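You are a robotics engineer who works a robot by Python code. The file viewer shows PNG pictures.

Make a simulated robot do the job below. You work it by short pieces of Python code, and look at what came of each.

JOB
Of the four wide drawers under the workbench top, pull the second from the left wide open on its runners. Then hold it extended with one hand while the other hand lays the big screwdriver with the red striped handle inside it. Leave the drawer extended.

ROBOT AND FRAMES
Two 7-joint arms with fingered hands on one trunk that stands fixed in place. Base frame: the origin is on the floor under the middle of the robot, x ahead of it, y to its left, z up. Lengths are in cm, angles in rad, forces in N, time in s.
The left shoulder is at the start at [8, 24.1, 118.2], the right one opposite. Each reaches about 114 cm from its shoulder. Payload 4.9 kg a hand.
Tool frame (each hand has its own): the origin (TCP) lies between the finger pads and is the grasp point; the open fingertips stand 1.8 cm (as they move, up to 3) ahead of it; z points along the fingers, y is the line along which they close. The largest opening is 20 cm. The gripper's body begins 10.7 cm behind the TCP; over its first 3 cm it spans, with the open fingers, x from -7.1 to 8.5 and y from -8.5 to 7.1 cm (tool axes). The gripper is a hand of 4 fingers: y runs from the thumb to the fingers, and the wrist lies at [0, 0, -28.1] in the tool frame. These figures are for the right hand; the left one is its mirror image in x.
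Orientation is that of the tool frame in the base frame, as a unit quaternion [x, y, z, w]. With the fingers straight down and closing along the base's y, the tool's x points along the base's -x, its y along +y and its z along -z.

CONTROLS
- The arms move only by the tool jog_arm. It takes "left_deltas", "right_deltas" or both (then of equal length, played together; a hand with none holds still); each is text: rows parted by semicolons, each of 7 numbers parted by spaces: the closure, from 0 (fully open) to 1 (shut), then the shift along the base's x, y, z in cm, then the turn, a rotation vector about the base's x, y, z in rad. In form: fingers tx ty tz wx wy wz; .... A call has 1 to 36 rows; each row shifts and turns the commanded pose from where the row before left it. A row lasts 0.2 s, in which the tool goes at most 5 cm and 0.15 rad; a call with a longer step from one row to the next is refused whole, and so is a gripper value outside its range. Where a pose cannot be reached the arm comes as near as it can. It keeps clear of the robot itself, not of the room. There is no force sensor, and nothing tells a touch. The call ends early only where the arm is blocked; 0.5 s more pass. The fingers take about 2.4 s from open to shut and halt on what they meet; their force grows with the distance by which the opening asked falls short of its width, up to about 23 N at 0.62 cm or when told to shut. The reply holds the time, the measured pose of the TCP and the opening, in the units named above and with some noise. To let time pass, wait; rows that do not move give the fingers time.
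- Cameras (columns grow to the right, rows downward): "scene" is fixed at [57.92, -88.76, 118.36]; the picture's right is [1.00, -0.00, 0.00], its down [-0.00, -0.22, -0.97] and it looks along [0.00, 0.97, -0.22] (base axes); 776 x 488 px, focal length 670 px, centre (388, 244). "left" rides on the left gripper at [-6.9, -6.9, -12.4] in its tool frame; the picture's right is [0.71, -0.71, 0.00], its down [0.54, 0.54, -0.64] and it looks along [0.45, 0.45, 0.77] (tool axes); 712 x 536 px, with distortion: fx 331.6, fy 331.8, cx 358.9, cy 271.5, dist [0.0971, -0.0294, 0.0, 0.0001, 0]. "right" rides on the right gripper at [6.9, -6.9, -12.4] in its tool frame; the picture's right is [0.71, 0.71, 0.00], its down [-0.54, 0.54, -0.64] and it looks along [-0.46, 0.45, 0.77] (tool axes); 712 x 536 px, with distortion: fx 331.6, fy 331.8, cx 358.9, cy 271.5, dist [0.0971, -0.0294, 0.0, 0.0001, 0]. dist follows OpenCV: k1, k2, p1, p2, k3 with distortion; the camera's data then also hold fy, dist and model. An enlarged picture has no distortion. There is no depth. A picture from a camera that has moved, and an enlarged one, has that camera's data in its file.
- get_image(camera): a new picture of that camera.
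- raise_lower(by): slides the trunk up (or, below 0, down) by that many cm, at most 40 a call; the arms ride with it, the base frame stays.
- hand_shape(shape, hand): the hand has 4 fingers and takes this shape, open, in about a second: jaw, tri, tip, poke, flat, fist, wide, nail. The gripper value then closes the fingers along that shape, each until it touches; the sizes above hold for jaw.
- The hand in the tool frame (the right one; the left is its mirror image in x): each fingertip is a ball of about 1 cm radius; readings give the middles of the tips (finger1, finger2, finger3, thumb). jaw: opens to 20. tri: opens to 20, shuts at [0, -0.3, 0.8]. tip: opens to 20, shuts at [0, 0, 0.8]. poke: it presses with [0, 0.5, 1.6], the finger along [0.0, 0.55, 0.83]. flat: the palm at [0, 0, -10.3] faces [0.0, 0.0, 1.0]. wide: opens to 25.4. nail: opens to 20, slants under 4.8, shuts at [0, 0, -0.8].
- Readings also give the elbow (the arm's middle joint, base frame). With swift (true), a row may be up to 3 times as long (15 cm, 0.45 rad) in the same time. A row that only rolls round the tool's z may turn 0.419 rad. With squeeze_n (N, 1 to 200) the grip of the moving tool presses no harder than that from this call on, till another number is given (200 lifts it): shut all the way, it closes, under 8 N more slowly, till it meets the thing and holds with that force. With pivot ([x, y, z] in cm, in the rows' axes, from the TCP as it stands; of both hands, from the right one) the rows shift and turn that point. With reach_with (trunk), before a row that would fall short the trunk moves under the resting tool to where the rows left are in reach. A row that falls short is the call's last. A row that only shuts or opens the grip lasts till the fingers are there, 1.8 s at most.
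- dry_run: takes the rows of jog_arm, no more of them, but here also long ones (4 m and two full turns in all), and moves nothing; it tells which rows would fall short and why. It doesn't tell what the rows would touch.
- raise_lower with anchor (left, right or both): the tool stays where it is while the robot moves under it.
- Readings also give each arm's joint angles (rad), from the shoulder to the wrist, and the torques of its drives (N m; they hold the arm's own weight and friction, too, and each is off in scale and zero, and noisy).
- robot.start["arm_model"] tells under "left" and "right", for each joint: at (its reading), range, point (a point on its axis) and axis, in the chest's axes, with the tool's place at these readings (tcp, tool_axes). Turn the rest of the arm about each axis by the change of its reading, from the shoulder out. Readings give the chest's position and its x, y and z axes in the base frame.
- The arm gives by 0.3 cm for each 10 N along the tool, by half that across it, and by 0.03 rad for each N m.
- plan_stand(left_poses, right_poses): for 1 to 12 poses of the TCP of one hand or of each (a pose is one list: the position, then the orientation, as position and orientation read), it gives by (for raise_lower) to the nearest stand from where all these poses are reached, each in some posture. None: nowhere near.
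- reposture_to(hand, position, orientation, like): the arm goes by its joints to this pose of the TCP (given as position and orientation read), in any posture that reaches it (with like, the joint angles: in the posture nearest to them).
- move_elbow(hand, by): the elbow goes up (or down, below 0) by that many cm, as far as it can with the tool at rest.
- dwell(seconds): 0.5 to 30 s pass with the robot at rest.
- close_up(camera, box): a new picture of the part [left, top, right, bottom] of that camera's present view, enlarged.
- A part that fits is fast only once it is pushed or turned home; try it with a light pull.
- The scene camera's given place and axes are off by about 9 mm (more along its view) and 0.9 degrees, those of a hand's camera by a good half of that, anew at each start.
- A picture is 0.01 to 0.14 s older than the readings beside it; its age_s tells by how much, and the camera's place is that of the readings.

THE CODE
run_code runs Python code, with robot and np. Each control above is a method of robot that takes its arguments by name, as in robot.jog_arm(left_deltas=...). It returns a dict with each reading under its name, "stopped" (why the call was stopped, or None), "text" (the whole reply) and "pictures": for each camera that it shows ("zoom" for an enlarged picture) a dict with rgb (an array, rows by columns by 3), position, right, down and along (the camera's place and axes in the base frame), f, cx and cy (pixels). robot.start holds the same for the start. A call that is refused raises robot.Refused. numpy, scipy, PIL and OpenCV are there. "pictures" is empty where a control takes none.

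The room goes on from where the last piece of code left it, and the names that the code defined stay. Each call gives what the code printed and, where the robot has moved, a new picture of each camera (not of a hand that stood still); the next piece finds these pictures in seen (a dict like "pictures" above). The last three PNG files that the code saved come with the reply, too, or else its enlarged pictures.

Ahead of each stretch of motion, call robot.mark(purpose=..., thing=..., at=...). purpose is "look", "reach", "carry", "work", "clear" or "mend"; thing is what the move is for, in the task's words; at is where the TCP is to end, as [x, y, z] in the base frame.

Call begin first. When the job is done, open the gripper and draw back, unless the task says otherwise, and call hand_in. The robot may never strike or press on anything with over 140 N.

Request:
begin()

```text
The code runs in /workdir/runs/start0.
time: 0.0
left_position: [38.75, 64.72, 118.21]
left_orientation: [0.001, 1.0, -0.001, -0.001]
left_grip_width: 20.0
left_shape: jaw
left_fingertips: [[-11.06, 0.01, 0.81], [-0.02, 10.9, 0.81], [11.09, -0.01, 0.83], [-0.03, -11.05, 0.8]]
left_joint angles: [-0.042, 1.936, 1.19, 1.869, -2.037, -1.799, -0.382]
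left_joint torques: [-1.57, 30.21, -15.11, -6.98, -0.05, 0.2, 0.01]
left_elbow: [49.59, 26.19, 135.37]
right_position: [70.5, -9.99, 113.74]
right_orientation: [0.0, 1.0, -0.001, -0.001]
right_grip_width: 19.98
right_shape: jaw
right_fingertips: [[10.87, 0.01, 0.81], [0.03, 10.96, 0.74], [-10.88, 0.1, 0.8], [0.04, -10.98, 0.73]]
right_joint angles: [0.48, 1.667, -1.127, 1.534, 1.655, -2.012, -0.48]
right_joint torques: [-2.56, 31.98, 13.26, -1.92, 0.1, 0.15, 0.17]
right_elbow: [49.12, -41.39, 124.24]
trunk travel left (down, up): [-20.0, 64.0]
chest position: [0.74, 0.17, 118.16]
chest axes: [[1.0, 0.0004, -0.0059], [-0.0004, 1.0, -0.0016], [0.0059, 0.0016, 1.0]]
at 0 s; pictures: scene, right, left
```

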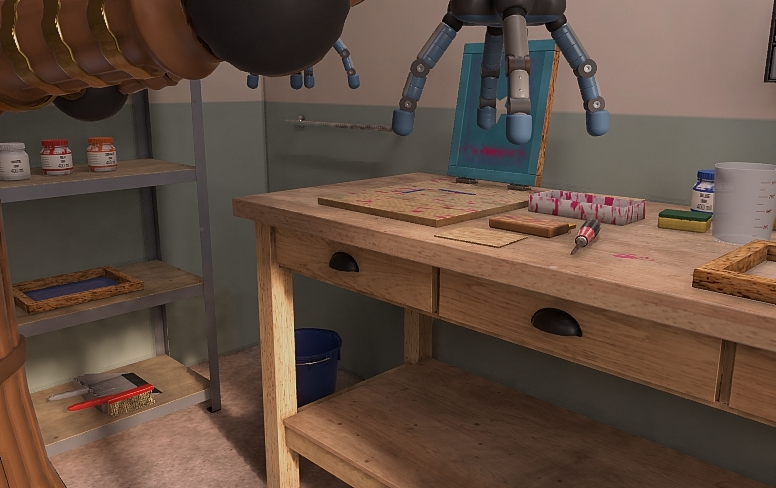

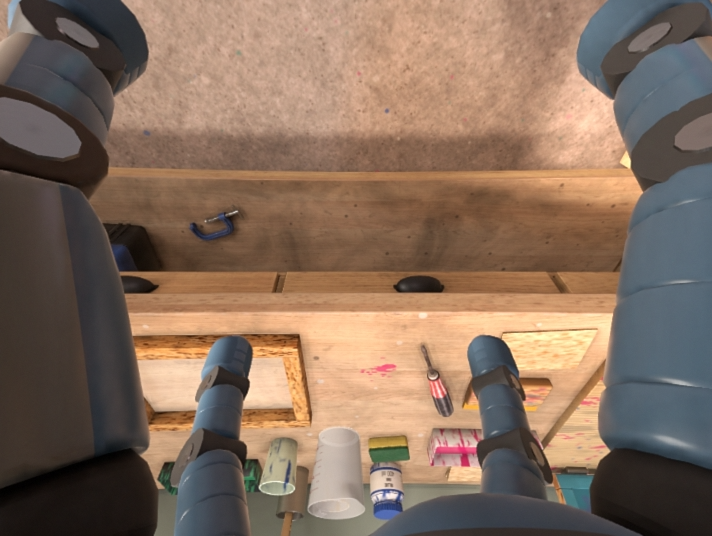

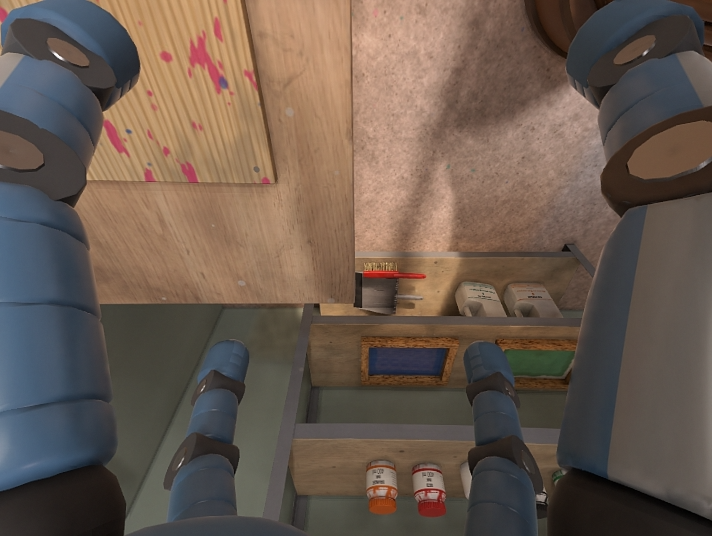

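```python
import json
print(robot.start.keys())
print(robot.start['arm_model'])
for k,p in robot.start['pictures'].items():
    print(k,{a:(np.round(b,4).tolist() if a!='rgb' and not isinstance(b,str) else None) for a,b in p.items()})
z1=robot.close_up(camera='scene',box=[480,270,640,370])
z2=robot.close_up(camera='scene',box=[520,180,680,280])
z3=robot.close_up(camera='right',box=[340,250,520,430])
```

```text
dict_keys(['stopped', 'text', 'time', 'left_position', 'left_orientation', 'left_grip_width', 'left_shape', 'left_fingertips', 'left_joint angles', 'left_joint torques', 'left_elbow', 'right_position', 'right_orientation', 'right_grip_width', 'right_shape', 'right_fingertips', 'right_joint angles', 'right_joint torques', 'right_elbow', 'trunk travel left (down, up)', 'chest position', 'chest axes', 'pictures', 'arm_model'])
{'left': {'at': [-0.04154, 1.9347, 1.19101, 1.87012, -2.03732, -1.80013, -0.3824], 'range': [[-1.8675, 1.8675], [-1.15192, 2.16421], [-2.56563, 2.56563], [0.03491, 2.56563], [-2.86234, 2.86234], [-2.00713, 2.00713], [-3.00197, 3.00197]], 'point': [[7.24, 23.89, 11.11], [7.31, 23.91, 0.08], [19.81, 23.38, 4.93], [48.57, 26.01, 17.68], [47.31, 38.92, 22.51], [37.04, 64.27, 28.84], [37.12, 64.29, 21.84]], 'axis': [[-0.0059, -0.0016, 1.0], [-0.0415, -0.9991, -0.0018], [-0.9316, 0.0393, -0.3614], [-0.3508, -0.358, 0.8653], [0.3658, -0.903, -0.2253], [0.9277, 0.3731, 0.0107], [-0.0107, -0.002, 0.9999]], 'slides': [False, False, False, False, False, False, False], 'tcp': [37.34, 64.33, 0.77], 'tool_axes': [[-0.9999, 0.0001, -0.0107], [0.0, 1.0, 0.002], [0.0107, 0.002, -0.9999]]}, 'right': {'at': [0.48014, 1.66661, -1.12818, 1.53345, 1.65457, -2.01254, -0.47927], 'range': [[-1.8675, 1.8675], [-1.15192, 2.16421], [-2.56563, 2.56563], [0.03491, 2.56563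], [-2.86234, 2.86234], [-2.00713, 2.00713], [-3.00197, 3.00197]], 'point': [[7.24, -24.3, 11.04], [7.31, -24.28, 0.01], [19.14, -30.45, 1.35], [48.33, -41.46, 6.26], [57.35, -32.89, 12.34], [68.9, -10.38, 24.5], [68.98, -10.37, 17.5]], 'axis': [[0.0059, 0.0016, -1.0], [-0.462, -0.8869, -0.0041], [0.8823, -0.46, 0.1001], [-0.2798, -0.3413, 0.8974], [0.4114, 0.8019, 0.4332], [0.8878, -0.4601, 0.0086], [0.0105, 0.0016, -0.9999]], 'slides': [False, False, False, False, False, False, False], 'tcp': [69.2, -10.34, -3.57], 'tool_axes': [[-0.9999, -0.0012, -0.0106], [-0.0012, 1.0, 0.0016], [0.0105, 0.0016, -0.9999]]}}
scene {'position': [57.92, -88.76, 118.36], 'right': [1.0, -0.0007, 0.0], 'down': [-0.0001, -0.2244, -0.9745], 'along': [0.0006, 0.9745, -0.2244], 'f': 670.4, 'cx': 388.0, 'cy': 244.0, 'age_s': 0.094, 'rgb': None}
right {'position': [63.55, -16.91, 126.19], 'right': [-0.7079, 0.7064, 0.0014], 'down': [0.5421, 0.5419, 0.6423], 'along': [0.4529, 0.4553, -0.7665], 'f': 331.6, 'cx': 358.9, 'cy': 271.5, 'fy': 331.8, 'dist': [0.0971, -0.0294, 0.0, 0.0001, 0.0], 'model': None, 'age_s': 0.05, 'rgb': None}
left {'position': [45.59, 57.86, 130.68], 'right': [-0.7073, -0.7069, 0.0013], 'down': [-0.5406, 0.5421, 0.6433], 'along': [-0.4555, 0.4543, -0.7657], 'f': 331.6, 'cx': 358.9, 'cy': 271.5, 'fy': 331.8, 'dist': [0.0971, -0.0294, 0.0, 0.0001, 0.0], 'model': None, 'age_s': 0.032, 'rgb': None}
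at 0 s; pictures: 002_zoom.png, 003_zoom.png, 004_zoom.png
```

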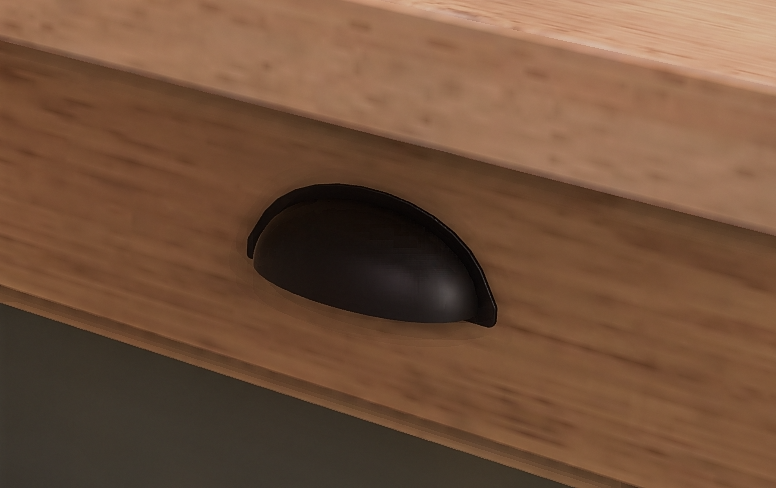

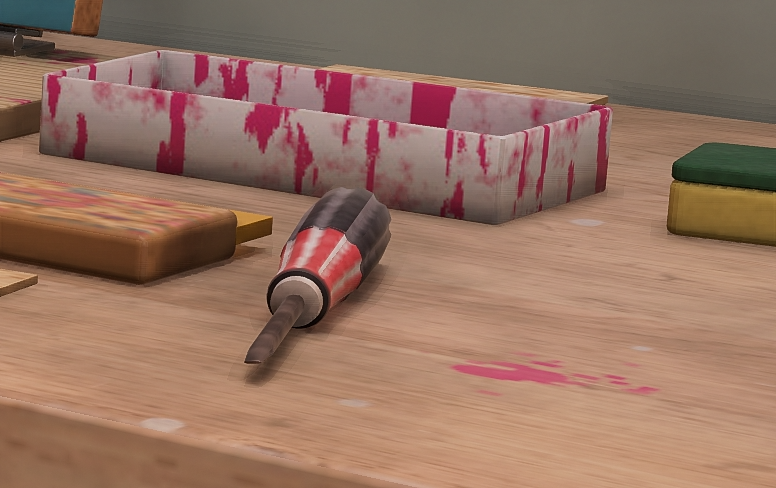

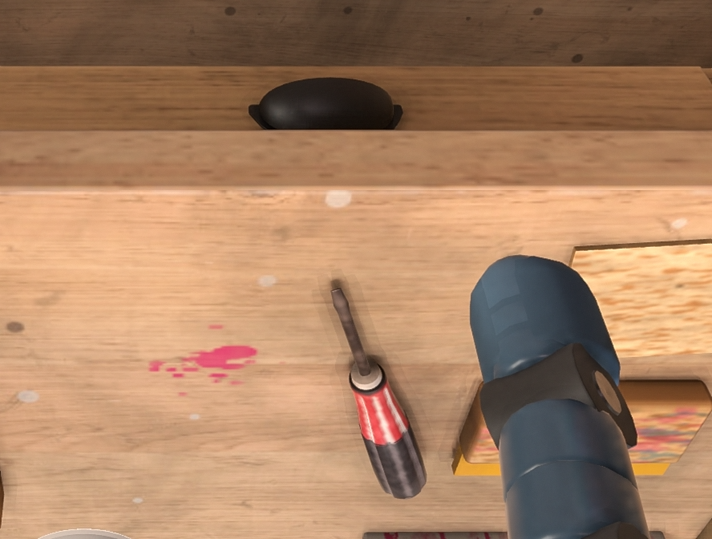

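```python
import cv2
from scipy.spatial.transform import Rotation as Rot
from PIL import Image
np.set_printoptions(precision=3,suppress=True,linewidth=160)
def ray(p,u,v):
    f=p['f'];fy=p.get('fy',f) or f
    if p.get('dist') is not None and np.any(p['dist']):
        K=np.array([[f,0,p['cx']],[0,fy,p['cy']],[0,0,1]])
        x,y=cv2.undistortPoints(np.array([[[u,v]]],float),K,np.array(p['dist'],float))[0,0]
    else:
        x,y=(u-p['cx'])/f,(v-p['cy'])/fy
    d=np.array(p['along'])+x*np.array(p['right'])+y*np.array(p['down'])
    return np.array(p['position'],float),d/np.linalg.norm(d)
def proj(p,X):
    X=np.atleast_2d(X)-np.array(p['position'])
    c=np.stack([X@np.array(p['right']),X@np.array(p['down']),X@np.array(p['along'])],1)
    f=p['f'];fy=p.get('fy',f) or f
    x,y=c[:,0]/c[:,2],c[:,1]/c[:,2]
    if p.get('dist') is not None and np.any(p['dist']):
        k=p['dist'];r2=x*x+y*y;s=1+k[0]*r2+k[1]*r2*r2
        x,y=x*s,y*s
    return np.stack([p['cx']+f*x,p['cy']+fy*y],1)
def tri(*rs):
    A=np.zeros((3,3));b=np.zeros(3)
    for o,d in rs:
        M=np.eye(3)-np.outer(d,d);A+=M;b+=M@o
    X=np.linalg.solve(A,b)
    return X,[round(float(np.linalg.norm(np.cross(X-o,d))),2) for o,d in rs]
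def onz(r,z):
    o,d=r;return o+d*(z-o[2])/d[2]
S0=robot.start['pictures']
Z1,Z2,Z3=[z['pictures']['zoom'] for z in (z1,z2,z3)]
print({k:v for k,v in Z3.items() if k!='rgb'})
print('tip',tri(ray(Z2,252,362),ray(Z3,336,288)))
print('spot',tri(ray(Z2,162,425),ray(Z3,338,199)))
print('spot2',tri(ray(Z2,353,403),ray(Z3,267,281)))
print('spot3',tri(ray(Z2,642,348),ray(Z3,28,396)))
print('pink',tri(ray(Z2,453,368),ray(Z3,257,351)))
print('collar',tri(ray(Z2,296,300),ray(Z3,366,373)))
print('pullL',tri(ray(Z1,249,256),ray(Z3,402,108)))
print('pullR',tri(ray(Z1,495,325),ray(Z3,249,108)))
print('corner',tri(ray(S0['scene'],233,198),ray(S0['left'],355,303)))
def up(p,box,s=4,name='a.png',g=1.0):
    im=p['rgb'][box[1]:box[3],box[0]:box[2]]
    im=(255*(im/255.)**g).astype(np.uint8)
    Image.fromarray(im).resize((im.shape[1]*s,im.shape[0]*s),Image.BICUBIC).save(name)
z4=robot.close_up(camera='scene',box=[220,170,480,335])
z5=robot.close_up(camera='right',box=[110,200,410,425])
z6=robot.close_up(camera='scene',box=[600,240,776,430])
```

```text
{'position': array([ 63.55, -16.91, 126.19]), 'right': array([-0.708,  0.706,  0.001]), 'down': array([0.542, 0.542, 0.642]), 'along': array([ 0.453,  0.455, -0.766]), 'f': 1010.9, 'cx': 144.1, 'cy': 65.3, 'age_s': 0.05}
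tip (array([89.358, 24.005, 90.316]), [0.55, 0.55])
spot (array([85.061, 18.978, 89.403]), [0.45, 0.45])
spot2 (array([92.389, 21.691, 89.399]), [0.51, 0.51])
spot3 (array([100.386,  12.695,  95.114]), [1.79, 1.79])
pink (array([97.494, 26.672, 89.363]), [0.57, 0.57])
collar (array([92.942, 31.415, 90.86 ]), [0.6, 0.6])
pullL (array([83.689, 27.045, 76.916]), [0.43, 0.43])
pullR (array([90.948, 20.028, 76.781]), [0.45, 0.45])
corner (array([16.962, 87.321, 90.312]), [0.06, 0.06])
at 0 s; pictures: 005_zoom.png, 006_zoom.png, 007_zoom.png
```

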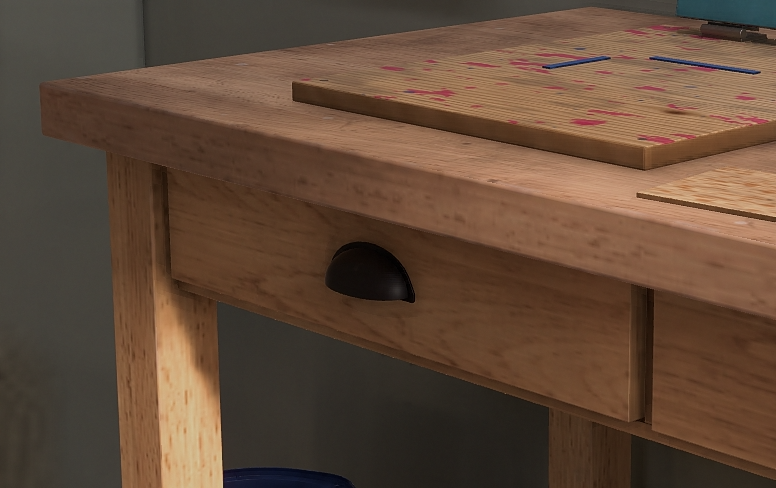

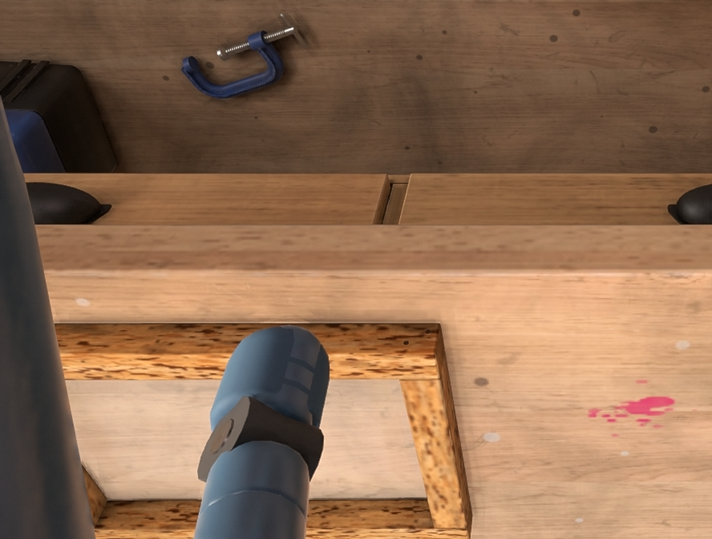

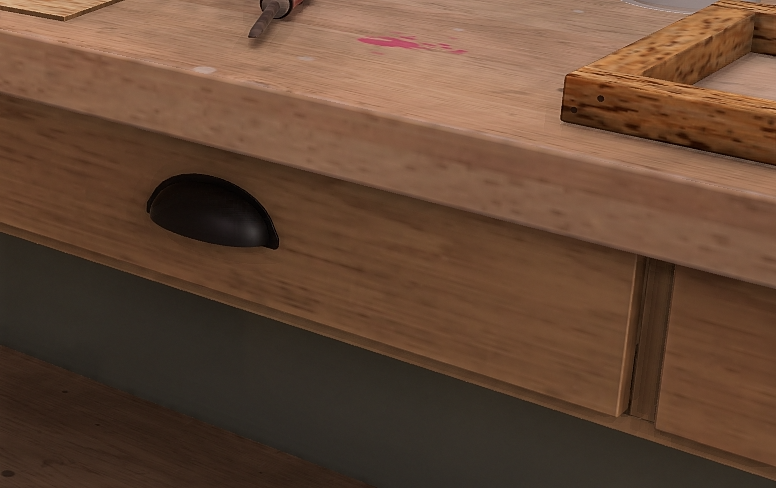

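```python
z7=robot.close_up(camera='right',box=[385,260,455,312])
z8=robot.close_up(camera='scene',box=[380,0,620,160])
z9=robot.close_up(camera='right',box=[390,335,500,425])
for z in (z7,z8,z9): print({k:v for k,v in z['pictures']['zoom'].items() if k in('f','cx','cy')},z['pictures']['zoom']['rgb'].shape)
AM=robot.start['arm_model']
def chest(st): return np.array(st['chest position'],float),np.array(st['chest axes'],float).T
def fk(h,q,cp,cR,pts=False):
    m=AM[h];R=np.eye(3);t=np.zeros(3);P=[]
    for i in range(7):
        p=np.array(m['point'][i]);a=np.array(m['axis'][i]);a=a/np.linalg.norm(a)
        P.append(cp+cR@(R@p+t))
        Ri=Rot.from_rotvec(a*(q[i]-m['at'][i])).as_matrix()
        t=R@(p-Ri@p)+t;R=R@Ri
    pos=cp+cR@(R@np.array(m['tcp'])+t);Rt=cR@R@np.array(m['tool_axes']).T
    return (pos,Rt,np.array(P)) if pts else (pos,Rt)
cp,cR=chest(robot.start)
for h in('left','right'):
    p,R,P=fk(h,robot.start[h+'_joint angles'],cp,cR,True);print(p,Rot.from_matrix(R).as_quat());print(P)
    print(np.linalg.norm(P[3]-P[1]),np.linalg.norm(P[5]-P[3]))
```

```text
{'f': 3410.5, 'cx': -268.4, 'cy': 120.9} (539, 712, 3)
{'f': 2044.7, 'cx': 46.4, 'cy': 744.2} (488, 776, 3)
{'f': 2025.4, 'cx': -160.1, 'cy': -380.6} (539, 712, 3)
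[ 38.089  64.563 118.702] [0.    1.    0.001 0.003]
[[  8.036  24.081 129.189]
 [  8.041  24.083 118.159]
 [ 20.563  23.56  122.952]
 [ 49.381  26.208 135.569]
 [ 48.154  39.121 140.401]
 [ 37.932  64.479 146.774]
 [ 37.976  64.505 139.774]]
44.90691617000828 41.4887561402481
[ 69.907 -10.102 114.264] [-0.002  1.     0.001  0.003]
[[  8.055 -24.109 129.196]
 [  8.06  -24.107 118.166]
 [ 19.901 -30.268 119.451]
 [ 49.122 -41.255 124.223]
 [ 58.162 -32.67  130.252]
 [ 69.745 -10.135 142.336]
 [ 69.79  -10.127 135.336]]
44.90995364497064 41.494922547856454
at 0 s; pictures: 008_zoom.png, 009_zoom.png, 010_zoom.png
```

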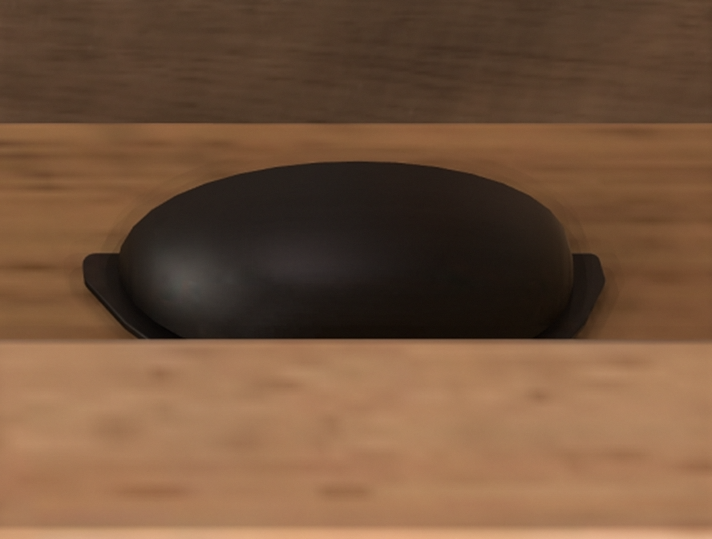

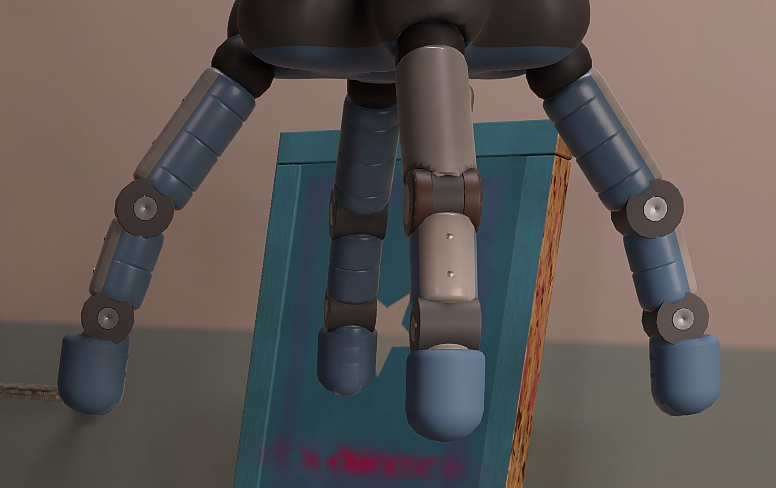

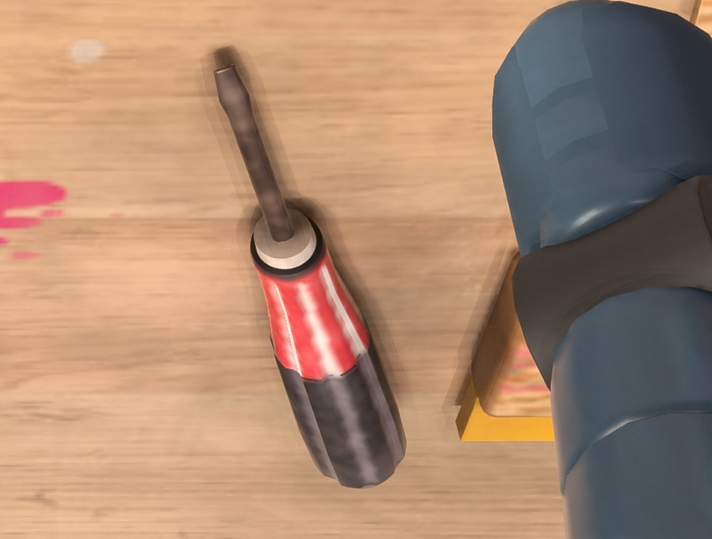

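```python
Z4,Z5,Z6,Z7,Z8,Z9=[z['pictures']['zoom'] for z in (z4,z5,z6,z7,z8,z9)]
def pose(st,h): return np.array(st[h+'_position'],float),Rot.from_quat(st[h+'_orientation']).as_matrix()
pr,Rr=pose(robot.start,'right');pl,Rl=pose(robot.start,'left')
T=np.array(robot.start['right_fingertips'])
print(proj(Z8,pr+(T+[0,0,1])@Rr.T))
print(proj(Z8,pr+(T)@Rr.T))
print(proj(S0['right'],pr+(T)@Rr.T), proj(Z9,pr+(T)@Rr.T))
TL=np.array(robot.start['left_fingertips'])
print(proj(S0['left'],pl+(TL)@Rl.T),proj(S0['scene'],pl+(TL+[0,0,1])@Rl.T))
z10=robot.close_up(camera='scene',box=[235,20,375,108])
z11=robot.close_up(camera='right',box=[180,320,540,450])
z12=robot.close_up(camera='left',box=[180,160,540,430])
Z10,Z11,Z12=[z['pictures']['zoom'] for z in (z10,z11,z12)]
print(proj(Z10,pl+(TL+[0,0,1])@Rl.T),proj(Z11,pr+(T)@Rr.T),proj(Z12,pl+(TL)@Rl.T))
```

```text
[[ 89.572 445.293]
 [333.596 424.035]
 [657.374 445.979]
 [424.799 470.122]]
[[ 89.747 418.878]
 [334.362 400.747]
 [659.167 419.603]
 [426.112 439.579]]
[[591.969  61.985]
 [480.429 349.584]
 [238.132 349.267]
 [118.188  57.611]] [[ 1184.559 -1588.637]
 [  569.909    88.159]
 [ -885.661    86.336]
 [-1546.21  -1611.512]]
[[116.12   50.702]
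 [236.35  346.481]
 [481.625 348.188]
 [600.172  51.151]] [[351.255  98.715]
 [307.666  98.111]
 [252.258  98.6  ]
 [295.227  99.149]]
[[644.435 436.437]
 [402.834 433.088]
 [ 95.726 435.797]
 [333.888 438.841]] [[ 800.836 -356.926]
 [ 596.54   200.405]
 [ 112.739  199.8  ]
 [-106.814 -364.529]] [[-109.534 -197.62 ]
 [ 109.509  373.038]
 [ 598.587  376.408]
 [ 814.596 -196.89 ]]
at 0 s; pictures: 011_zoom.png, 012_zoom.png, 013_zoom.png
```

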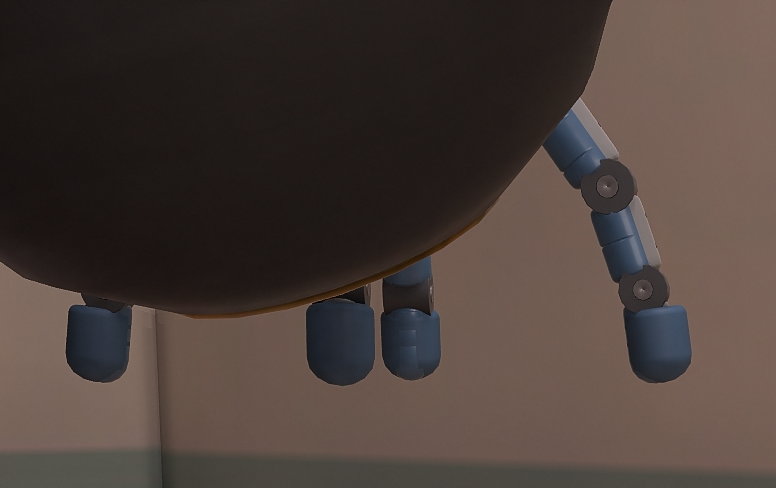

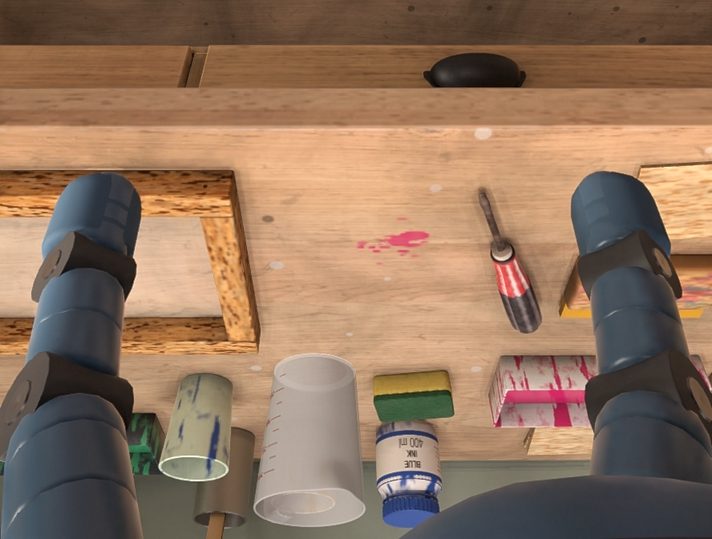

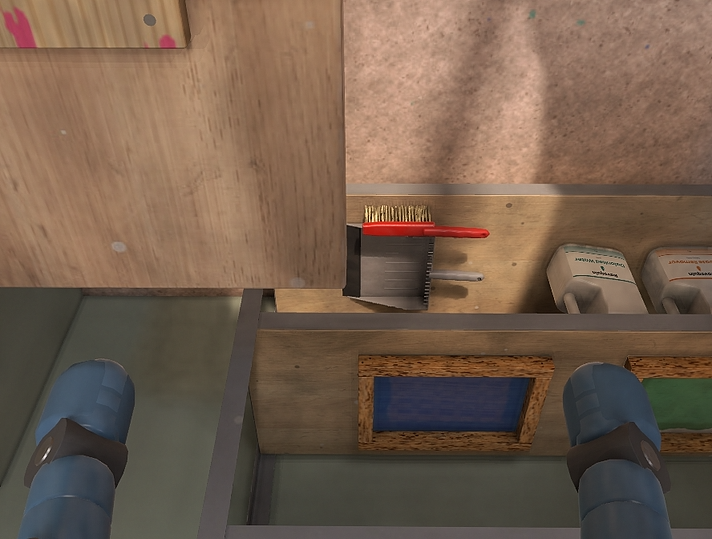

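```python
from scipy.optimize import least_squares
for p in (Z1,Z2,Z4,Z6,Z8,Z10,S0['scene']): p['cam']='scene'
for p in (Z3,Z5,Z7,Z9,Z11,S0['right']): p['cam']='right'
for p in (Z12,S0['left']): p['cam']='left'
CAL={c:np.zeros(6) for c in('scene','right','left')}
def cor(p,cal=None):
    c=(cal or CAL)[p['cam']]
    R=np.array([p['right'],p['down'],p['along']],float).T
    R2=R@Rot.from_rotvec(c[3:]).as_matrix()
    q=dict(p);q['position']=np.array(p['position'])+R@c[:3];q['right'],q['down'],q['along']=R2.T
    return q
def tipvis(T,dl,z):
    T=np.array(T,float).copy();r=np.linalg.norm(T[:,:2],axis=1,keepdims=True);T[:,:2]*=(r+dl)/r;T[:,2]=z;return T
PT={'spot':[(Z2,162,425),(Z3,338,199),(Z6,204,70),(Z11,483,133)],'spot2':[(Z2,353,403),(Z3,267,281)],'pink':[(Z2,453,368),(Z3,257,351)],
'spot3':[(Z2,642,348),(Z3,194,417)],'spot4':[(Z2,587,222),(Z11,476,369)],
'tip':[(Z2,252,362),(Z9,225,69)],'collar':[(Z2,296,300),(Z9,283,236)],
'pullL':[(Z1,248,257),(Z7,598,255)],'pullR':[(Z1,495,326),(Z7,87,255)],
'corner':[(Z4,41,84),(Z12,345,288)],'board':[(Z4,293,82),(Z12,184,41)],
'drR':[(Z6,618,415),(Z5,411,174)],'dr3':[(Z6,655,429),(Z5,387,174)],'frame':[(Z6,566,75),(Z5,439,324)],
'sq':[(Z2,272,216),(Z9,463,440)]}
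ontop=['spot','spot2','pink','spot3','spot4','corner']
LN=[('top',Z3,0,187),('top',Z3,712,188),('top',Z5,60,270),('top',Z12,343,0),('top',Z12,345,280),('top',Z6,776,197),('top',Z2,0,398),
('bot',Z1,0,42),('bot',Z1,776,233),('bot',Z7,350,340),('bot',Z5,50,225),('bot',Z6,776,287),('bot',Z4,42,135)]
names=list(PT)
X0=np.array([tri(*[ray(*o) for o in PT[k]])[0] for k in names])
def unpack(x):
    cal={c:x[6*i:6*i+6] for i,c in enumerate(('scene','right','left'))}
    return cal,x[18:25],x[25:].reshape(-1,3)
def res(x):
    cal,(th,de,zt,zb,dl,zbot,df),X=unpack(x);r=[]
    for c,s in(('scene',1),('right',.55),('left',.55)): r+=list(cal[c][:3]/(np.array([.5,.5,.9])*s))+list(cal[c][3:]/(0.01*s))
    n=np.array([np.cos(th),np.sin(th),0]);sv=np.array([n[1],-n[0],0])
    for k,P in zip(names,X):
        for p,u,v in PT[k]: r+=list((proj(cor(p,cal),P)[0]-[u,v])/2.)
        if k in ontop: r.append((P[2]-zt)/.08)
        if k in('pullL','pullR'): r.append((P@n-df+.2)/.1)
        if k in('drR','dr3'): r.append((P@n-df)/.1)
    r.append((X[names.index('pullL')][2]-X[names.index('pullR')][2])/.05)
    for k,p,u,v in LN:
        o,d=ray(cor(p,cal),u,v);m=np.cross(d,sv);m/=np.linalg.norm(m)
        r.append((n*de+[0,0,zt if k=='top' else zb]-o)@m/.15)
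    r+=list(((proj(cor(Z8,cal),pr+tipvis(T,dl,zbot)@Rr.T)-[[92,414],[346,395],[686,415],[445,441]])/3).ravel())
    r+=list(((proj(cor(Z10,cal),pl+tipvis(TL,dl,zbot)@Rl.T)-[[659,383],[411,380],[97,382],[340,385]])/3).ravel())
    r+=list(((proj(cor(Z11,cal),pr+tipvis(T,dl,zbot-1.3)[1:3]@Rr.T)-[[615,214],[99,215]])/5).ravel())
    r+=list(((proj(cor(Z12,cal),pl+tipvis(TL,dl,zbot-1.3)[1:3]@Rl.T)-[[94,400],[605,404]])/5).ravel())
    r.append((zbot-1.8)/.15)
    return np.array(r)
x0=np.r_[np.zeros(18),np.pi/4,73.5,90,85,.45,1.8,78.3,X0.ravel()]
so=least_squares(res,x0,loss='soft_l1')
cal,par,X=unpack(so.x);print(cal,par,so.cost);print(np.round(res(so.x),1))
th=par[0];N=np.array([np.cos(th),np.sin(th),0]);SV=np.array([N[1],-N[0],0]);UP=np.array([0,0,1.])
B=np.array([SV,N,UP])
for k,P in zip(names,X): print(k,P,B@P)
print(np.sqrt(np.diag(np.linalg.inv(so.jac.T@so.jac)))[:25])
```

```text
{'scene': array([-0.3  ,  0.013,  0.92 , -0.012, -0.001,  0.001]), 'right': array([-0.063,  0.064,  0.424,  0.003,  0.002, -0.001]), 'left': array([ 0.11 , -0.235,  0.262,  0.005,  0.   , -0.   ])} [ 0.785 73.701 87.907 83.224  0.271  1.726 79.321] 22.890259482953958
[-0.6  0.   1.  -1.2 -0.1  0.1 -0.2  0.2  0.9  0.5  0.4 -0.2  0.4 -0.9  0.5  0.8  0.1 -0.1  0.3 -0.2  0.4 -0.6  0.3 -0.   0.2 -0.1 -0.1  0.3  0.   0.5 -0.4
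  0.1  0.1 -0.1  0.1 -0.2 -0.1  0.3  0.   0.6 -0.4  0.2  0.1  0.1  0.3 -0.1  0.1  0.3 -0.1  0.2 -0.2 -0.1  0.1 -0.1  0.1 -0.2 -0.4 -0.1 -0.  -0.  -0.7  0.5
 -0.2  0.2  0.2 -0.9 -0.2 -0.6 -0.6  0.1  0.6  0.   0.3  0.2  0.2  0.   0.3  0.1 -0.1  0.4 -0.2  0.6 -0.3 -0.1 -1.3  1.  -1.3 13.5 -0.3  0.2 -0.2  0.2 -0.2
 -0.4 -0.2 -0.3 -0.2  0.3  0.4 -0.5 -1.  -0.1  0.5  0.9 -0.1  0.1  0.5  0.1 -0.1 -0.2 -0.7 -0.2 -0.3  0.1  0.7  0.   0.   0.1 -1.   0.2  0.2  0.2 -1.1  0.3
  0.2  0.3  0.  -0.1  0.3 -0.1 -0.5]
spot [85.2   20.11  87.901] [46.002 74.479 87.901]
spot2 [92.589 22.83  87.918] [49.302 81.629 87.918]
pink [97.723 27.805 87.901] [49.412 88.778 87.901]
spot3 [105.754  30.607  87.922] [53.107 96.439 87.922]
spot4 [111.967  53.25   87.913] [ 41.483 116.839  87.913]
tip [89.678 25.472 88.742] [45.375 81.438 88.742]
collar [93.282 32.928 89.237] [42.649 89.257 89.237]
pullL [83.735 28.142 75.136] [39.285 79.121 75.136]
pullR [90.996 20.899 75.144] [49.541 79.137 75.144]
corner [15.977 88.506 87.911] [-51.309  73.865  87.911]
board [40.    78.554 89.719] [-27.288  83.822  89.719]
drR [106.97    5.162  70.946] [71.965 79.312 70.946]
dr3 [108.457   3.679  70.832] [74.064 79.316 70.832]
frame [103.017   8.287  90.762] [66.959 78.725 90.762]
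sq [96.269 47.387 89.438] [ 34.533 101.591  89.438]
[0.245 0.205 0.513 0.001 0.002 0.002 0.159 0.159 0.27  0.004 0.004 0.003 0.147 0.204 0.282 0.006 0.005 0.005 0.003 0.207 0.239 0.256 0.094 0.151 0.334]
at 0 s; pictures: none, as the robot has not moved
```

```python
del PT['frame'];names=list(PT)
x0=np.r_[so.x[:25],np.array([tri(*[ray(*o) for o in PT[k]])[0] for k in names]).ravel()]
so=least_squares(res,x0,loss='soft_l1');CAL,par,X=unpack(so.x);print(CAL,par,so.cost)
th=par[0];N=np.array([np.cos(th),np.sin(th),0]);SV=np.array([N[1],-N[0],0]);B=np.array([SV,N,UP])
for k,P in zip(names,X): print(k,P,B@P)
def W(s,d,z): return B.T@np.array([s,d,z],float)
zr=X[names.index('pullL')][2];df=par[6]
for u,v in[(254,262),(265,278),(300,298),(350,314),(400,322),(440,322),(465,319)]: print('rim scene',B@onz(ray(cor(Z1),u,v),zr))
for u,v in[(120,255),(135,222),(200,184),(280,166),(355,161),(430,166),(500,186),(555,220),(574,255)]: print('rim right',B@onz(ray(cor(Z7),u,v),zr))
def ond(r,d0):
    o,d=r;return o+d*(d0-o@N)/(d@N)
for u,v in[(335,184),(400,198),(460,243),(280,200),(335,200)]: print('flange',B@ond(ray(cor(Z1),u,v),df-.2))
print('drawer left',B@ond(ray(cor(Z4),652,427),df),B@ond(ray(cor(Z4),629,422),df),B@ond(ray(cor(Z4),171,277),df))
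for nm,u,v in[('butt',360,480),('redend',318,368),('wL',289,400),('wR',392,385),('collar',283,236),('sqz corner',461,440),('sqz',515,255)]:
    print(nm,B@onz(ray(cor(Z9),u,v),89.6))
print('butt',B@tri(ray(cor(Z9),358,465),ray(cor(Z2),355,215))[0])
```

```text
{'scene': array([-0.312,  0.005,  0.864, -0.012, -0.001,  0.001]), 'right': array([-0.062,  0.067,  0.521,  0.003,  0.002, -0.   ]), 'left': array([ 0.111, -0.234,  0.265,  0.005,  0.   , -0.   ])} [ 0.785 73.69  87.908 83.224  0.266  1.724 79.354] 8.49480922655798
spot [85.207 20.083 87.901] [46.003 74.48  87.901]
spot2 [92.593 22.792 87.919] [49.306 81.62  87.919]
pink [97.724 27.758 87.902] [49.418 88.761 87.902]
spot3 [105.752  30.549  87.924] [53.116 96.412 87.924]
spot4 [111.961  53.165  87.917] [ 41.502 116.788  87.917]
tip [89.679 25.43  88.743] [45.38  81.423 88.743]
collar [93.277 32.862 89.242] [42.664 89.22  89.242]
pullL [83.757 28.147 75.116] [39.273 79.153 75.116]
pullR [91.009 20.905 75.124] [49.521 79.166 75.124]
corner [15.977 88.504 87.911] [-51.331  73.847  87.911]
board [39.999 78.558 89.711] [-27.318  83.816  89.711]
drR [106.988   5.163  70.919] [71.952 79.348 70.919]
dr3 [108.476   3.678  70.805] [74.053 79.351 70.805]
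sq [96.255 47.272 89.454] [ 34.572 101.51   89.454]
rim scene [39.776 78.789 75.116]
rim scene [41.01  77.634 75.116]
rim scene [43.057 76.78  75.116]
rim scene [45.208 76.676 75.116]
rim scene [46.896 77.255 75.116]
rim scene [47.91  78.265 75.116]
rim scene [48.394 79.157 75.116]
rim right [48.853 79.151 75.116]
rim right [48.622 78.269 75.116]
rim right [47.421 77.271 75.116]
rim right [45.896 76.804 75.116]
rim right [44.441 76.674 75.116]
rim right [42.955 76.802 75.116]
rim right [41.506 77.319 75.116]
rim right [40.281 78.211 75.116]
rim right [39.752 79.147 75.116]
flange [42.806 79.154 78.857]
flange [45.499 79.154 78.979]
flange [47.995 79.154 77.899]
flange [40.525 79.154 77.671]
flange [42.845 79.154 78.245]
drawer left [16.991 79.354 71.039] [14.841 79.354 70.873] [-40.116  79.354  70.938]
butt [ 37.812 104.034  89.6  ]
redend [40.507 96.42  89.6  ]
wL [41.185 98.487 89.6  ]
wR [37.815 97.515 89.6  ]
collar [42.801 88.658 89.6  ]
sqz corner [ 34.725 101.203  89.6  ]
sqz [35.312 89.716 89.6  ]
butt [ 38.265 101.921  90.054]
at 0 s; pictures: none, as the robot has not moved
```

```python
def Rhook(pd):
    p=np.radians(pd);z=np.cos(p)*N+np.sin(p)*UP;y=-np.sin(p)*N+np.cos(p)*UP
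    return np.array([np.cross(y,z),y,z]).T
def Q(R): return Rot.from_matrix(R).as_quat().tolist()
A_=W(38.1,102.5,0)-W(45.38,81.42,0);A_/=np.linalg.norm(A_);C_=np.cross(A_,UP)
def Rgr(a,al,ac):
    c=np.cross(a,UP);z=-UP+np.tan(np.radians(al))*a+np.tan(np.radians(ac))*c;z/=np.linalg.norm(z)
    y=c-(c@z)*z;y/=np.linalg.norm(y);return np.array([np.cross(y,z),y,z]).T
print(A_,C_)
RH=Rhook(38)
hook=W(44.4,78.2,75.6)-.8*RH[:,2]
G=W(40.4,96,89.6)
rp=[list(hook)+Q(RH),list(hook-4*UP-3*N)+Q(RH),list(hook-40*N)+Q(RH)]
print(robot.plan_stand(right_poses=rp)['text'])
for al,ac in[(10,5),(12,8),(15,10)]:
    print(al,ac,robot.plan_stand(right_poses=rp,left_poses=[list(G)+Q(Rgr(A_,al,ac)),list(G+8*UP)+Q(Rgr(A_,al,ac)),list(W(40,58,75))+Q(Rgr(-SV,0,0))])['text'])
for by in(-12,-15,-18,-20):
    print(by,np.linalg.norm(hook-28.1*RH[:,2]-[8,-24.1,118.2+by]),[np.linalg.norm(G-28.1*Rgr(A_,al,ac)[:,2]-[8,24.1,118.2+by]).round(1) for al,ac in[(10,5),(12,8),(15,10)]])
```

```text
[0.438 0.899 0.   ] [ 0.899 -0.438  0.   ]
by: -20.0
10 5 by: None
12 8 by: None
15 10 by: None
-12 85.28950980834905 [np.float64(85.7), np.float64(84.0), np.float64(82.4)]
-15 83.62382904129062 [np.float64(86.1), np.float64(84.4), np.float64(82.9)]
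-18 82.03407269973575 [np.float64(86.7), np.float64(85.0), np.float64(83.4)]
-20 81.018631296498 [np.float64(87.1), np.float64(85.4), np.float64(83.8)]
at 0 s; pictures: scene
```

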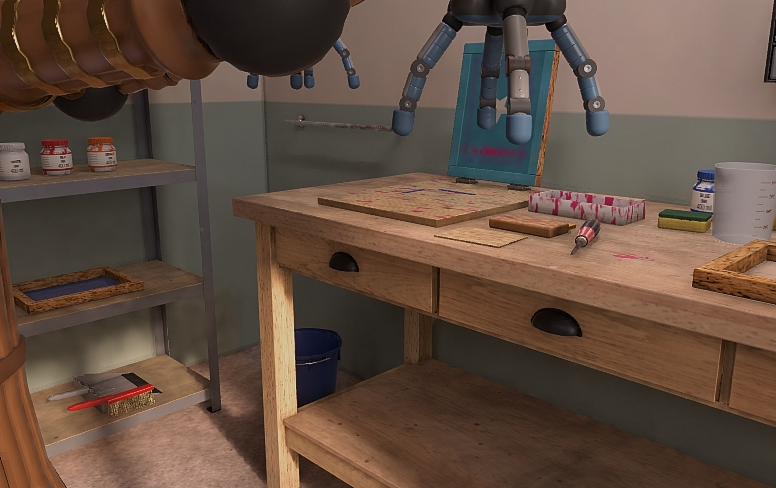

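```python
def rowtxt(rows): return '; '.join(' '.join('%.4f'%v for v in r) for r in rows)
def mkrows(p0,R0,way):
    rows=[];p,R=p0,R0
    for g,p1,R1 in way:
        rows.append([g,*(p1-p),*Rot.from_matrix(R1@R.T).as_rotvec()]);p,R=p1,R1
    return rows
for al,ac in[(0,0),(10,5),(12,8),(15,10),(20,15)]:
    Rg=Rgr(A_,al,ac)
    r=robot.dry_run(left_deltas=rowtxt(mkrows(pl,Rl,[(0,G+10*UP,Rg),(0,G,Rg)])))
    print(al,ac,np.linalg.norm(G-28.1*Rg[:,2]-[8,24.1,118.2]).round(1),r['text'])
for al,ac in[(12,8),(15,10),(20,15),(25,20)]:
    print(al,ac,robot.plan_stand(left_poses=[list(G)+Q(Rgr(A_,al,ac))])['text'],robot.plan_stand(right_poses=rp,left_poses=[list(G)+Q(Rgr(A_,al,ac))])['text'])
for pd in(20,25,30,35,40):
    R=Rhook(pd);h=W(44.4,78.2,75.6)-.8*R[:,2]
    print(pd,[robot.plan_stand(right_poses=[list(x)+Q(R)])['text'] for x in(h,h-4*UP-3*N,h-30*N,h-40*N)])
```

```text
0 0 89.8 left hand would fall short: row 1, 2 (row 1: the arm is stretched; short by 4.7 cm and 0.14 rad; no clear posture reaches the last pose from here; it does with the tool turned by [0.175, -0.489, 0.0] rad about the base axes; with reach_with the robot looks for a place from which the rows are in reach)
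left fingertips at the last pose, as now bent (base frame): [[91.5, 29.2, 89.0], [106.2, 34.3, 89.0], [101.1, 49.0, 89.0], [86.4, 43.9, 89.0]]
10 5 85.0 every row is in reach
left fingertips at the last pose, as now bent (base frame): [[91.7, 29.4, 87.2], [106.2, 34.3, 90.0], [101.2, 48.9, 90.9], [86.7, 44.1, 88.1]]
12 8 83.3 every row is in reach
left fingertips at the last pose, as now bent (base frame): [[91.8, 29.5, 86.8], [106.2, 34.2, 90.5], [101.2, 48.9, 91.3], [86.8, 44.2, 87.6]]
15 10 81.8 every row is in reach
left fingertips at the last pose, as now bent (base frame): [[91.9, 29.7, 86.2], [106.1, 34.1, 90.9], [101.2, 48.8, 91.9], [87.0, 44.4, 87.3]]
20 15 78.9 every row is in reach
left fingertips at the last pose, as now bent (base frame): [[92.1, 29.9, 85.4], [105.8, 33.8, 91.6], [101.1, 48.6, 92.8], [87.4, 44.7, 86.5]]
12 8 by: None by: None
15 10 by: 0.0 by: None
20 15 by: 0.0 by: -20.0
25 20 by: 0.0 by: -20.0
20 ['by: -20.0', 'by: -20.0', 'by: 0.0', 'by: 0.0']
25 ['by: -20.0', 'by: -20.0', 'by: 0.0', 'by: 0.0']
30 ['by: -20.0', 'by: -20.0', 'by: -10.0', 'by: 0.0']
35 ['by: -20.0', 'by: -20.0', 'by: -10.0', 'by: 0.0']
40 ['by: -20.0', 'by: -20.0', 'by: -10.0', 'by: -10.0']
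at 0 s; pictures: scene
```

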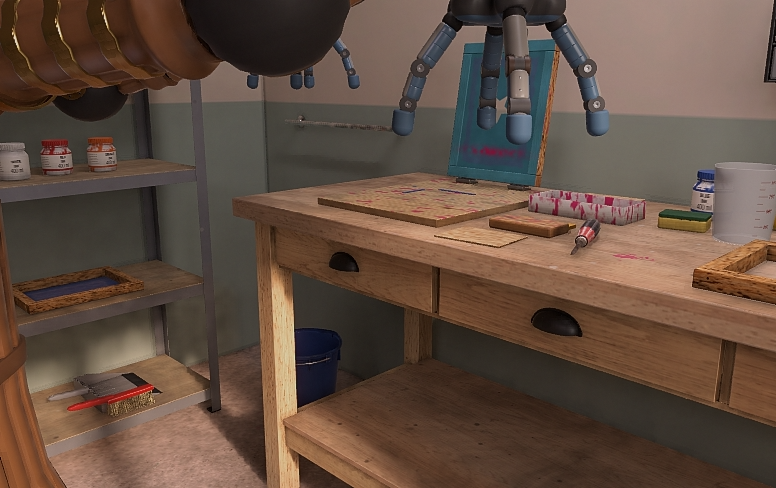

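```python
from scipy.spatial.transform import Slerp
def ease(n,a=0.25):
    t=(np.arange(n)+.5)/n;v=np.minimum(1,np.minimum(t,1-t)/a);v=np.sin(v*np.pi/2)
    return np.cumsum(v)/v.sum()
def bez(P,t):
    P=[np.array(p,float) for p in P]
    while len(P)>1: P=[(1-t)*a+t*b for a,b in zip(P[:-1],P[1:])]
    return P[0]
def path(P,R0,R1,n,g0=0,g1=None,rend=1.0,rstart=0.0,a=.25):
    g1=g0 if g1 is None else g1
    tt=np.linspace(0,1,200);pts=np.array([bez(P,t) for t in tt]);L=np.r_[0,np.cumsum(np.linalg.norm(np.diff(pts,axis=0),axis=1))]
    rv=Rot.from_matrix(R1@R0.T).as_rotvec();out=[]
    for u in ease(n,a):
        t=np.interp(u*L[-1],L,tt) if L[-1]>1e-6 else u
        w=np.clip((u-rstart)/(rend-rstart),0,1)
        out.append((g0+(g1-g0)*w,bez(P,t),Rot.from_rotvec(rv*w).as_matrix()@R0))
    return out
def chk(rows):
    r=np.array(rows);return len(r),np.linalg.norm(r[:,1:4],axis=1).max().round(2),np.linalg.norm(r[:,4:],axis=1).max().round(3)
def ik(h,q,p,R,cp,cR,it=30):
    q=np.array(q,float);rg=np.array(AM[h]['range'])
    for _ in range(it):
        p0,R0=fk(h,q,cp,cR);e=np.r_[(p-p0)/30,Rot.from_matrix(R@R0.T).as_rotvec()]
        if np.linalg.norm(e)<1e-4:break
        J=np.zeros((6,7))
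        for i in range(7):
            dq=q.copy();dq[i]+=1e-5;p1,R1=fk(h,dq,cp,cR);J[:,i]=np.r_[(p1-p0)/30,Rot.from_matrix(R1@R0.T).as_rotvec()]/1e-5
        q=np.clip(q+J.T@np.linalg.solve(J@J.T+1e-3*np.eye(6),e),rg[:,0],rg[:,1])
    return q,np.linalg.norm(e)
pre=W(44.4,74.0,70.5)
p0=pr-18*UP
way=path([p0,W(53,48,80),W(46,62,68),pre],Rr,RH,24,rend=.95)
rows=mkrows(p0,Rr,way);print(chk(rows))
q=robot.start['right_joint angles']
for g,p,R in way:
    q,e=ik('right',q,p,R,cp-18*UP,cR);P=fk('right',q,cp-18*UP,cR,True)[2]
    print(B@p,B@(p+R@[0,10.3,-3]),q,round(e,3),P[3])
rows2=rows+mkrows(pre,RH,[(0,hook,RH),(0,hook-10*N,RH),(0,hook-20*N,RH),(0,hook-30*N,RH),(0,hook-42*N,RH)])
print(robot.dry_run(right_deltas=rowtxt(rows2))['text'])
```

```text
(24, np.float64(2.3), np.float64(0.124))
[56.819 42.915 95.463] [49.572 50.179 98.593] [ 0.477  1.655 -1.133  1.523  1.644 -1.997 -0.486] 0.0 [ 49.246 -41.142 105.682]
[56.614 43.196 94.654] [49.489 50.378 98.223] [ 0.495  1.629 -1.122  1.556  1.634 -1.96  -0.47 ] 0.0 [ 49.023 -41.99  104.538]
[56.276 43.674 93.383] [49.36  50.686 97.636] [ 0.524  1.585 -1.107  1.606  1.615 -1.901 -0.447] 0.0 [ 48.607 -43.258 102.627]
[55.817 44.354 91.753] [49.198 51.071 96.868] [ 0.56   1.524 -1.092  1.67   1.584 -1.822 -0.423] 0.0 [ 47.949 -44.741  99.974]
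[55.258 45.224 89.897] [49.017 51.496 95.964] [ 0.598  1.449 -1.081  1.739  1.54  -1.73  -0.401] 0.0 [ 47.006 -46.195  96.662]
[54.633 46.248 87.958] [48.829 51.927 94.969] [ 0.636  1.363 -1.078  1.807  1.485 -1.63  -0.385] 0.0 [ 45.769 -47.381  92.866]
[53.98  47.372 86.062] [48.643 52.341 93.931] [ 0.67   1.271 -1.082  1.867  1.421 -1.528 -0.379] 0.0 [ 44.271 -48.128  88.823]
[53.305 48.586 84.229] [48.456 52.744 92.848] [ 0.701  1.174 -1.093  1.916  1.353 -1.425 -0.382] 0.0 [ 42.51  -48.368  84.624]
[52.614 49.888 82.463] [48.265 53.145 91.714] [ 0.728  1.071 -1.109  1.952  1.283 -1.319 -0.397] 0.0 [ 40.485 -48.046  80.353]
[51.908 51.275 80.771] [48.065 53.557 90.524] [ 0.751  0.964 -1.128  1.974  1.217 -1.21  -0.426] 0.0 [ 38.216 -47.13   76.133]
[51.192 52.749 79.157] [47.852 53.995 89.276] [ 0.769  0.856 -1.147  1.979  1.163 -1.095 -0.472] 0.0 [ 35.763 -45.631  72.126]
[50.469 54.308 77.63 ] [47.621 54.474 87.972] [ 0.779  0.749 -1.165  1.967  1.128 -0.974 -0.536] 0.0 [ 33.247 -43.635  68.523]
[49.743 55.954 76.197] [47.369 55.012 86.617] [ 0.781  0.65  -1.179  1.936  1.124 -0.843 -0.624] 0.0 [ 30.857 -41.325  65.513]
[49.018 57.687 74.87 ] [47.094 55.625 85.221] [ 0.772  0.566 -1.191  1.886  1.168 -0.703 -0.742] 0.0 [ 28.854 -38.973  63.239]
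[48.3   59.507 73.664] [46.794 56.333 83.8  ] [ 0.747  0.505 -1.2    1.817  1.286 -0.553 -0.912] 0.0 [ 27.525 -36.864  61.756]
[47.597 61.417 72.594] [46.469 57.153 82.373] [ 0.694  0.464 -1.192  1.728  1.537 -0.414 -1.195] 0.0 [ 26.967 -34.83   60.865]
[46.916 63.415 71.682] [46.123 58.101 80.968] [ 0.549  0.398 -1.055  1.618  1.919 -0.376 -1.635] 0.0 [ 26.326 -31.058  59.731]
[46.268 65.498 70.956] [45.761 59.189 79.618] [ 0.287  0.344 -0.777  1.487  2.268 -0.435 -2.05 ] 0.0 [ 25.993 -26.374  59.054]
[45.674 67.639 70.45 ] [45.396 60.414 78.376] [ 0.033  0.353 -0.533  1.334  2.582 -0.534 -2.392] 0.0 [ 26.921 -22.623  59.436]
[45.177 69.689 70.203] [45.064 61.686 77.346] [-0.15   0.405 -0.377  1.164  2.814 -0.667 -2.624] 0.0 [ 28.744 -19.426  60.579]
[44.809 71.475 70.185] [44.795 62.868 76.59 ] [-0.346  0.47  -0.153  0.988  2.862 -0.82  -2.71 ] 0.0 [ 30.337 -15.402  62.155]
[44.569 72.849 70.305] [44.569 64.143 76.575] [-0.399  0.514 -0.091  0.909  2.862 -0.864 -2.73 ] 0.0 [ 31.486 -13.81   63.26 ]
[44.44  73.708 70.442] [44.44  65.003 76.712] [-0.414  0.539 -0.077  0.871  2.862 -0.875 -2.738] 0.0 [ 32.168 -13.149  63.895]
[44.4 74.  70.5] [44.4   65.295 76.77 ] [-0.419  0.547 -0.073  0.859  2.862 -0.878 -2.74 ] 0.0 [ 32.403 -12.926  64.121]
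every row is in reach
right fingertips at the last pose, as now bent (base frame): [[49.2, 1.8, 93.8], [52.1, -10.7, 102.3], [64.5, -13.7, 93.7], [61.7, -1.2, 85.1]]
at 0 s; pictures: scene
```

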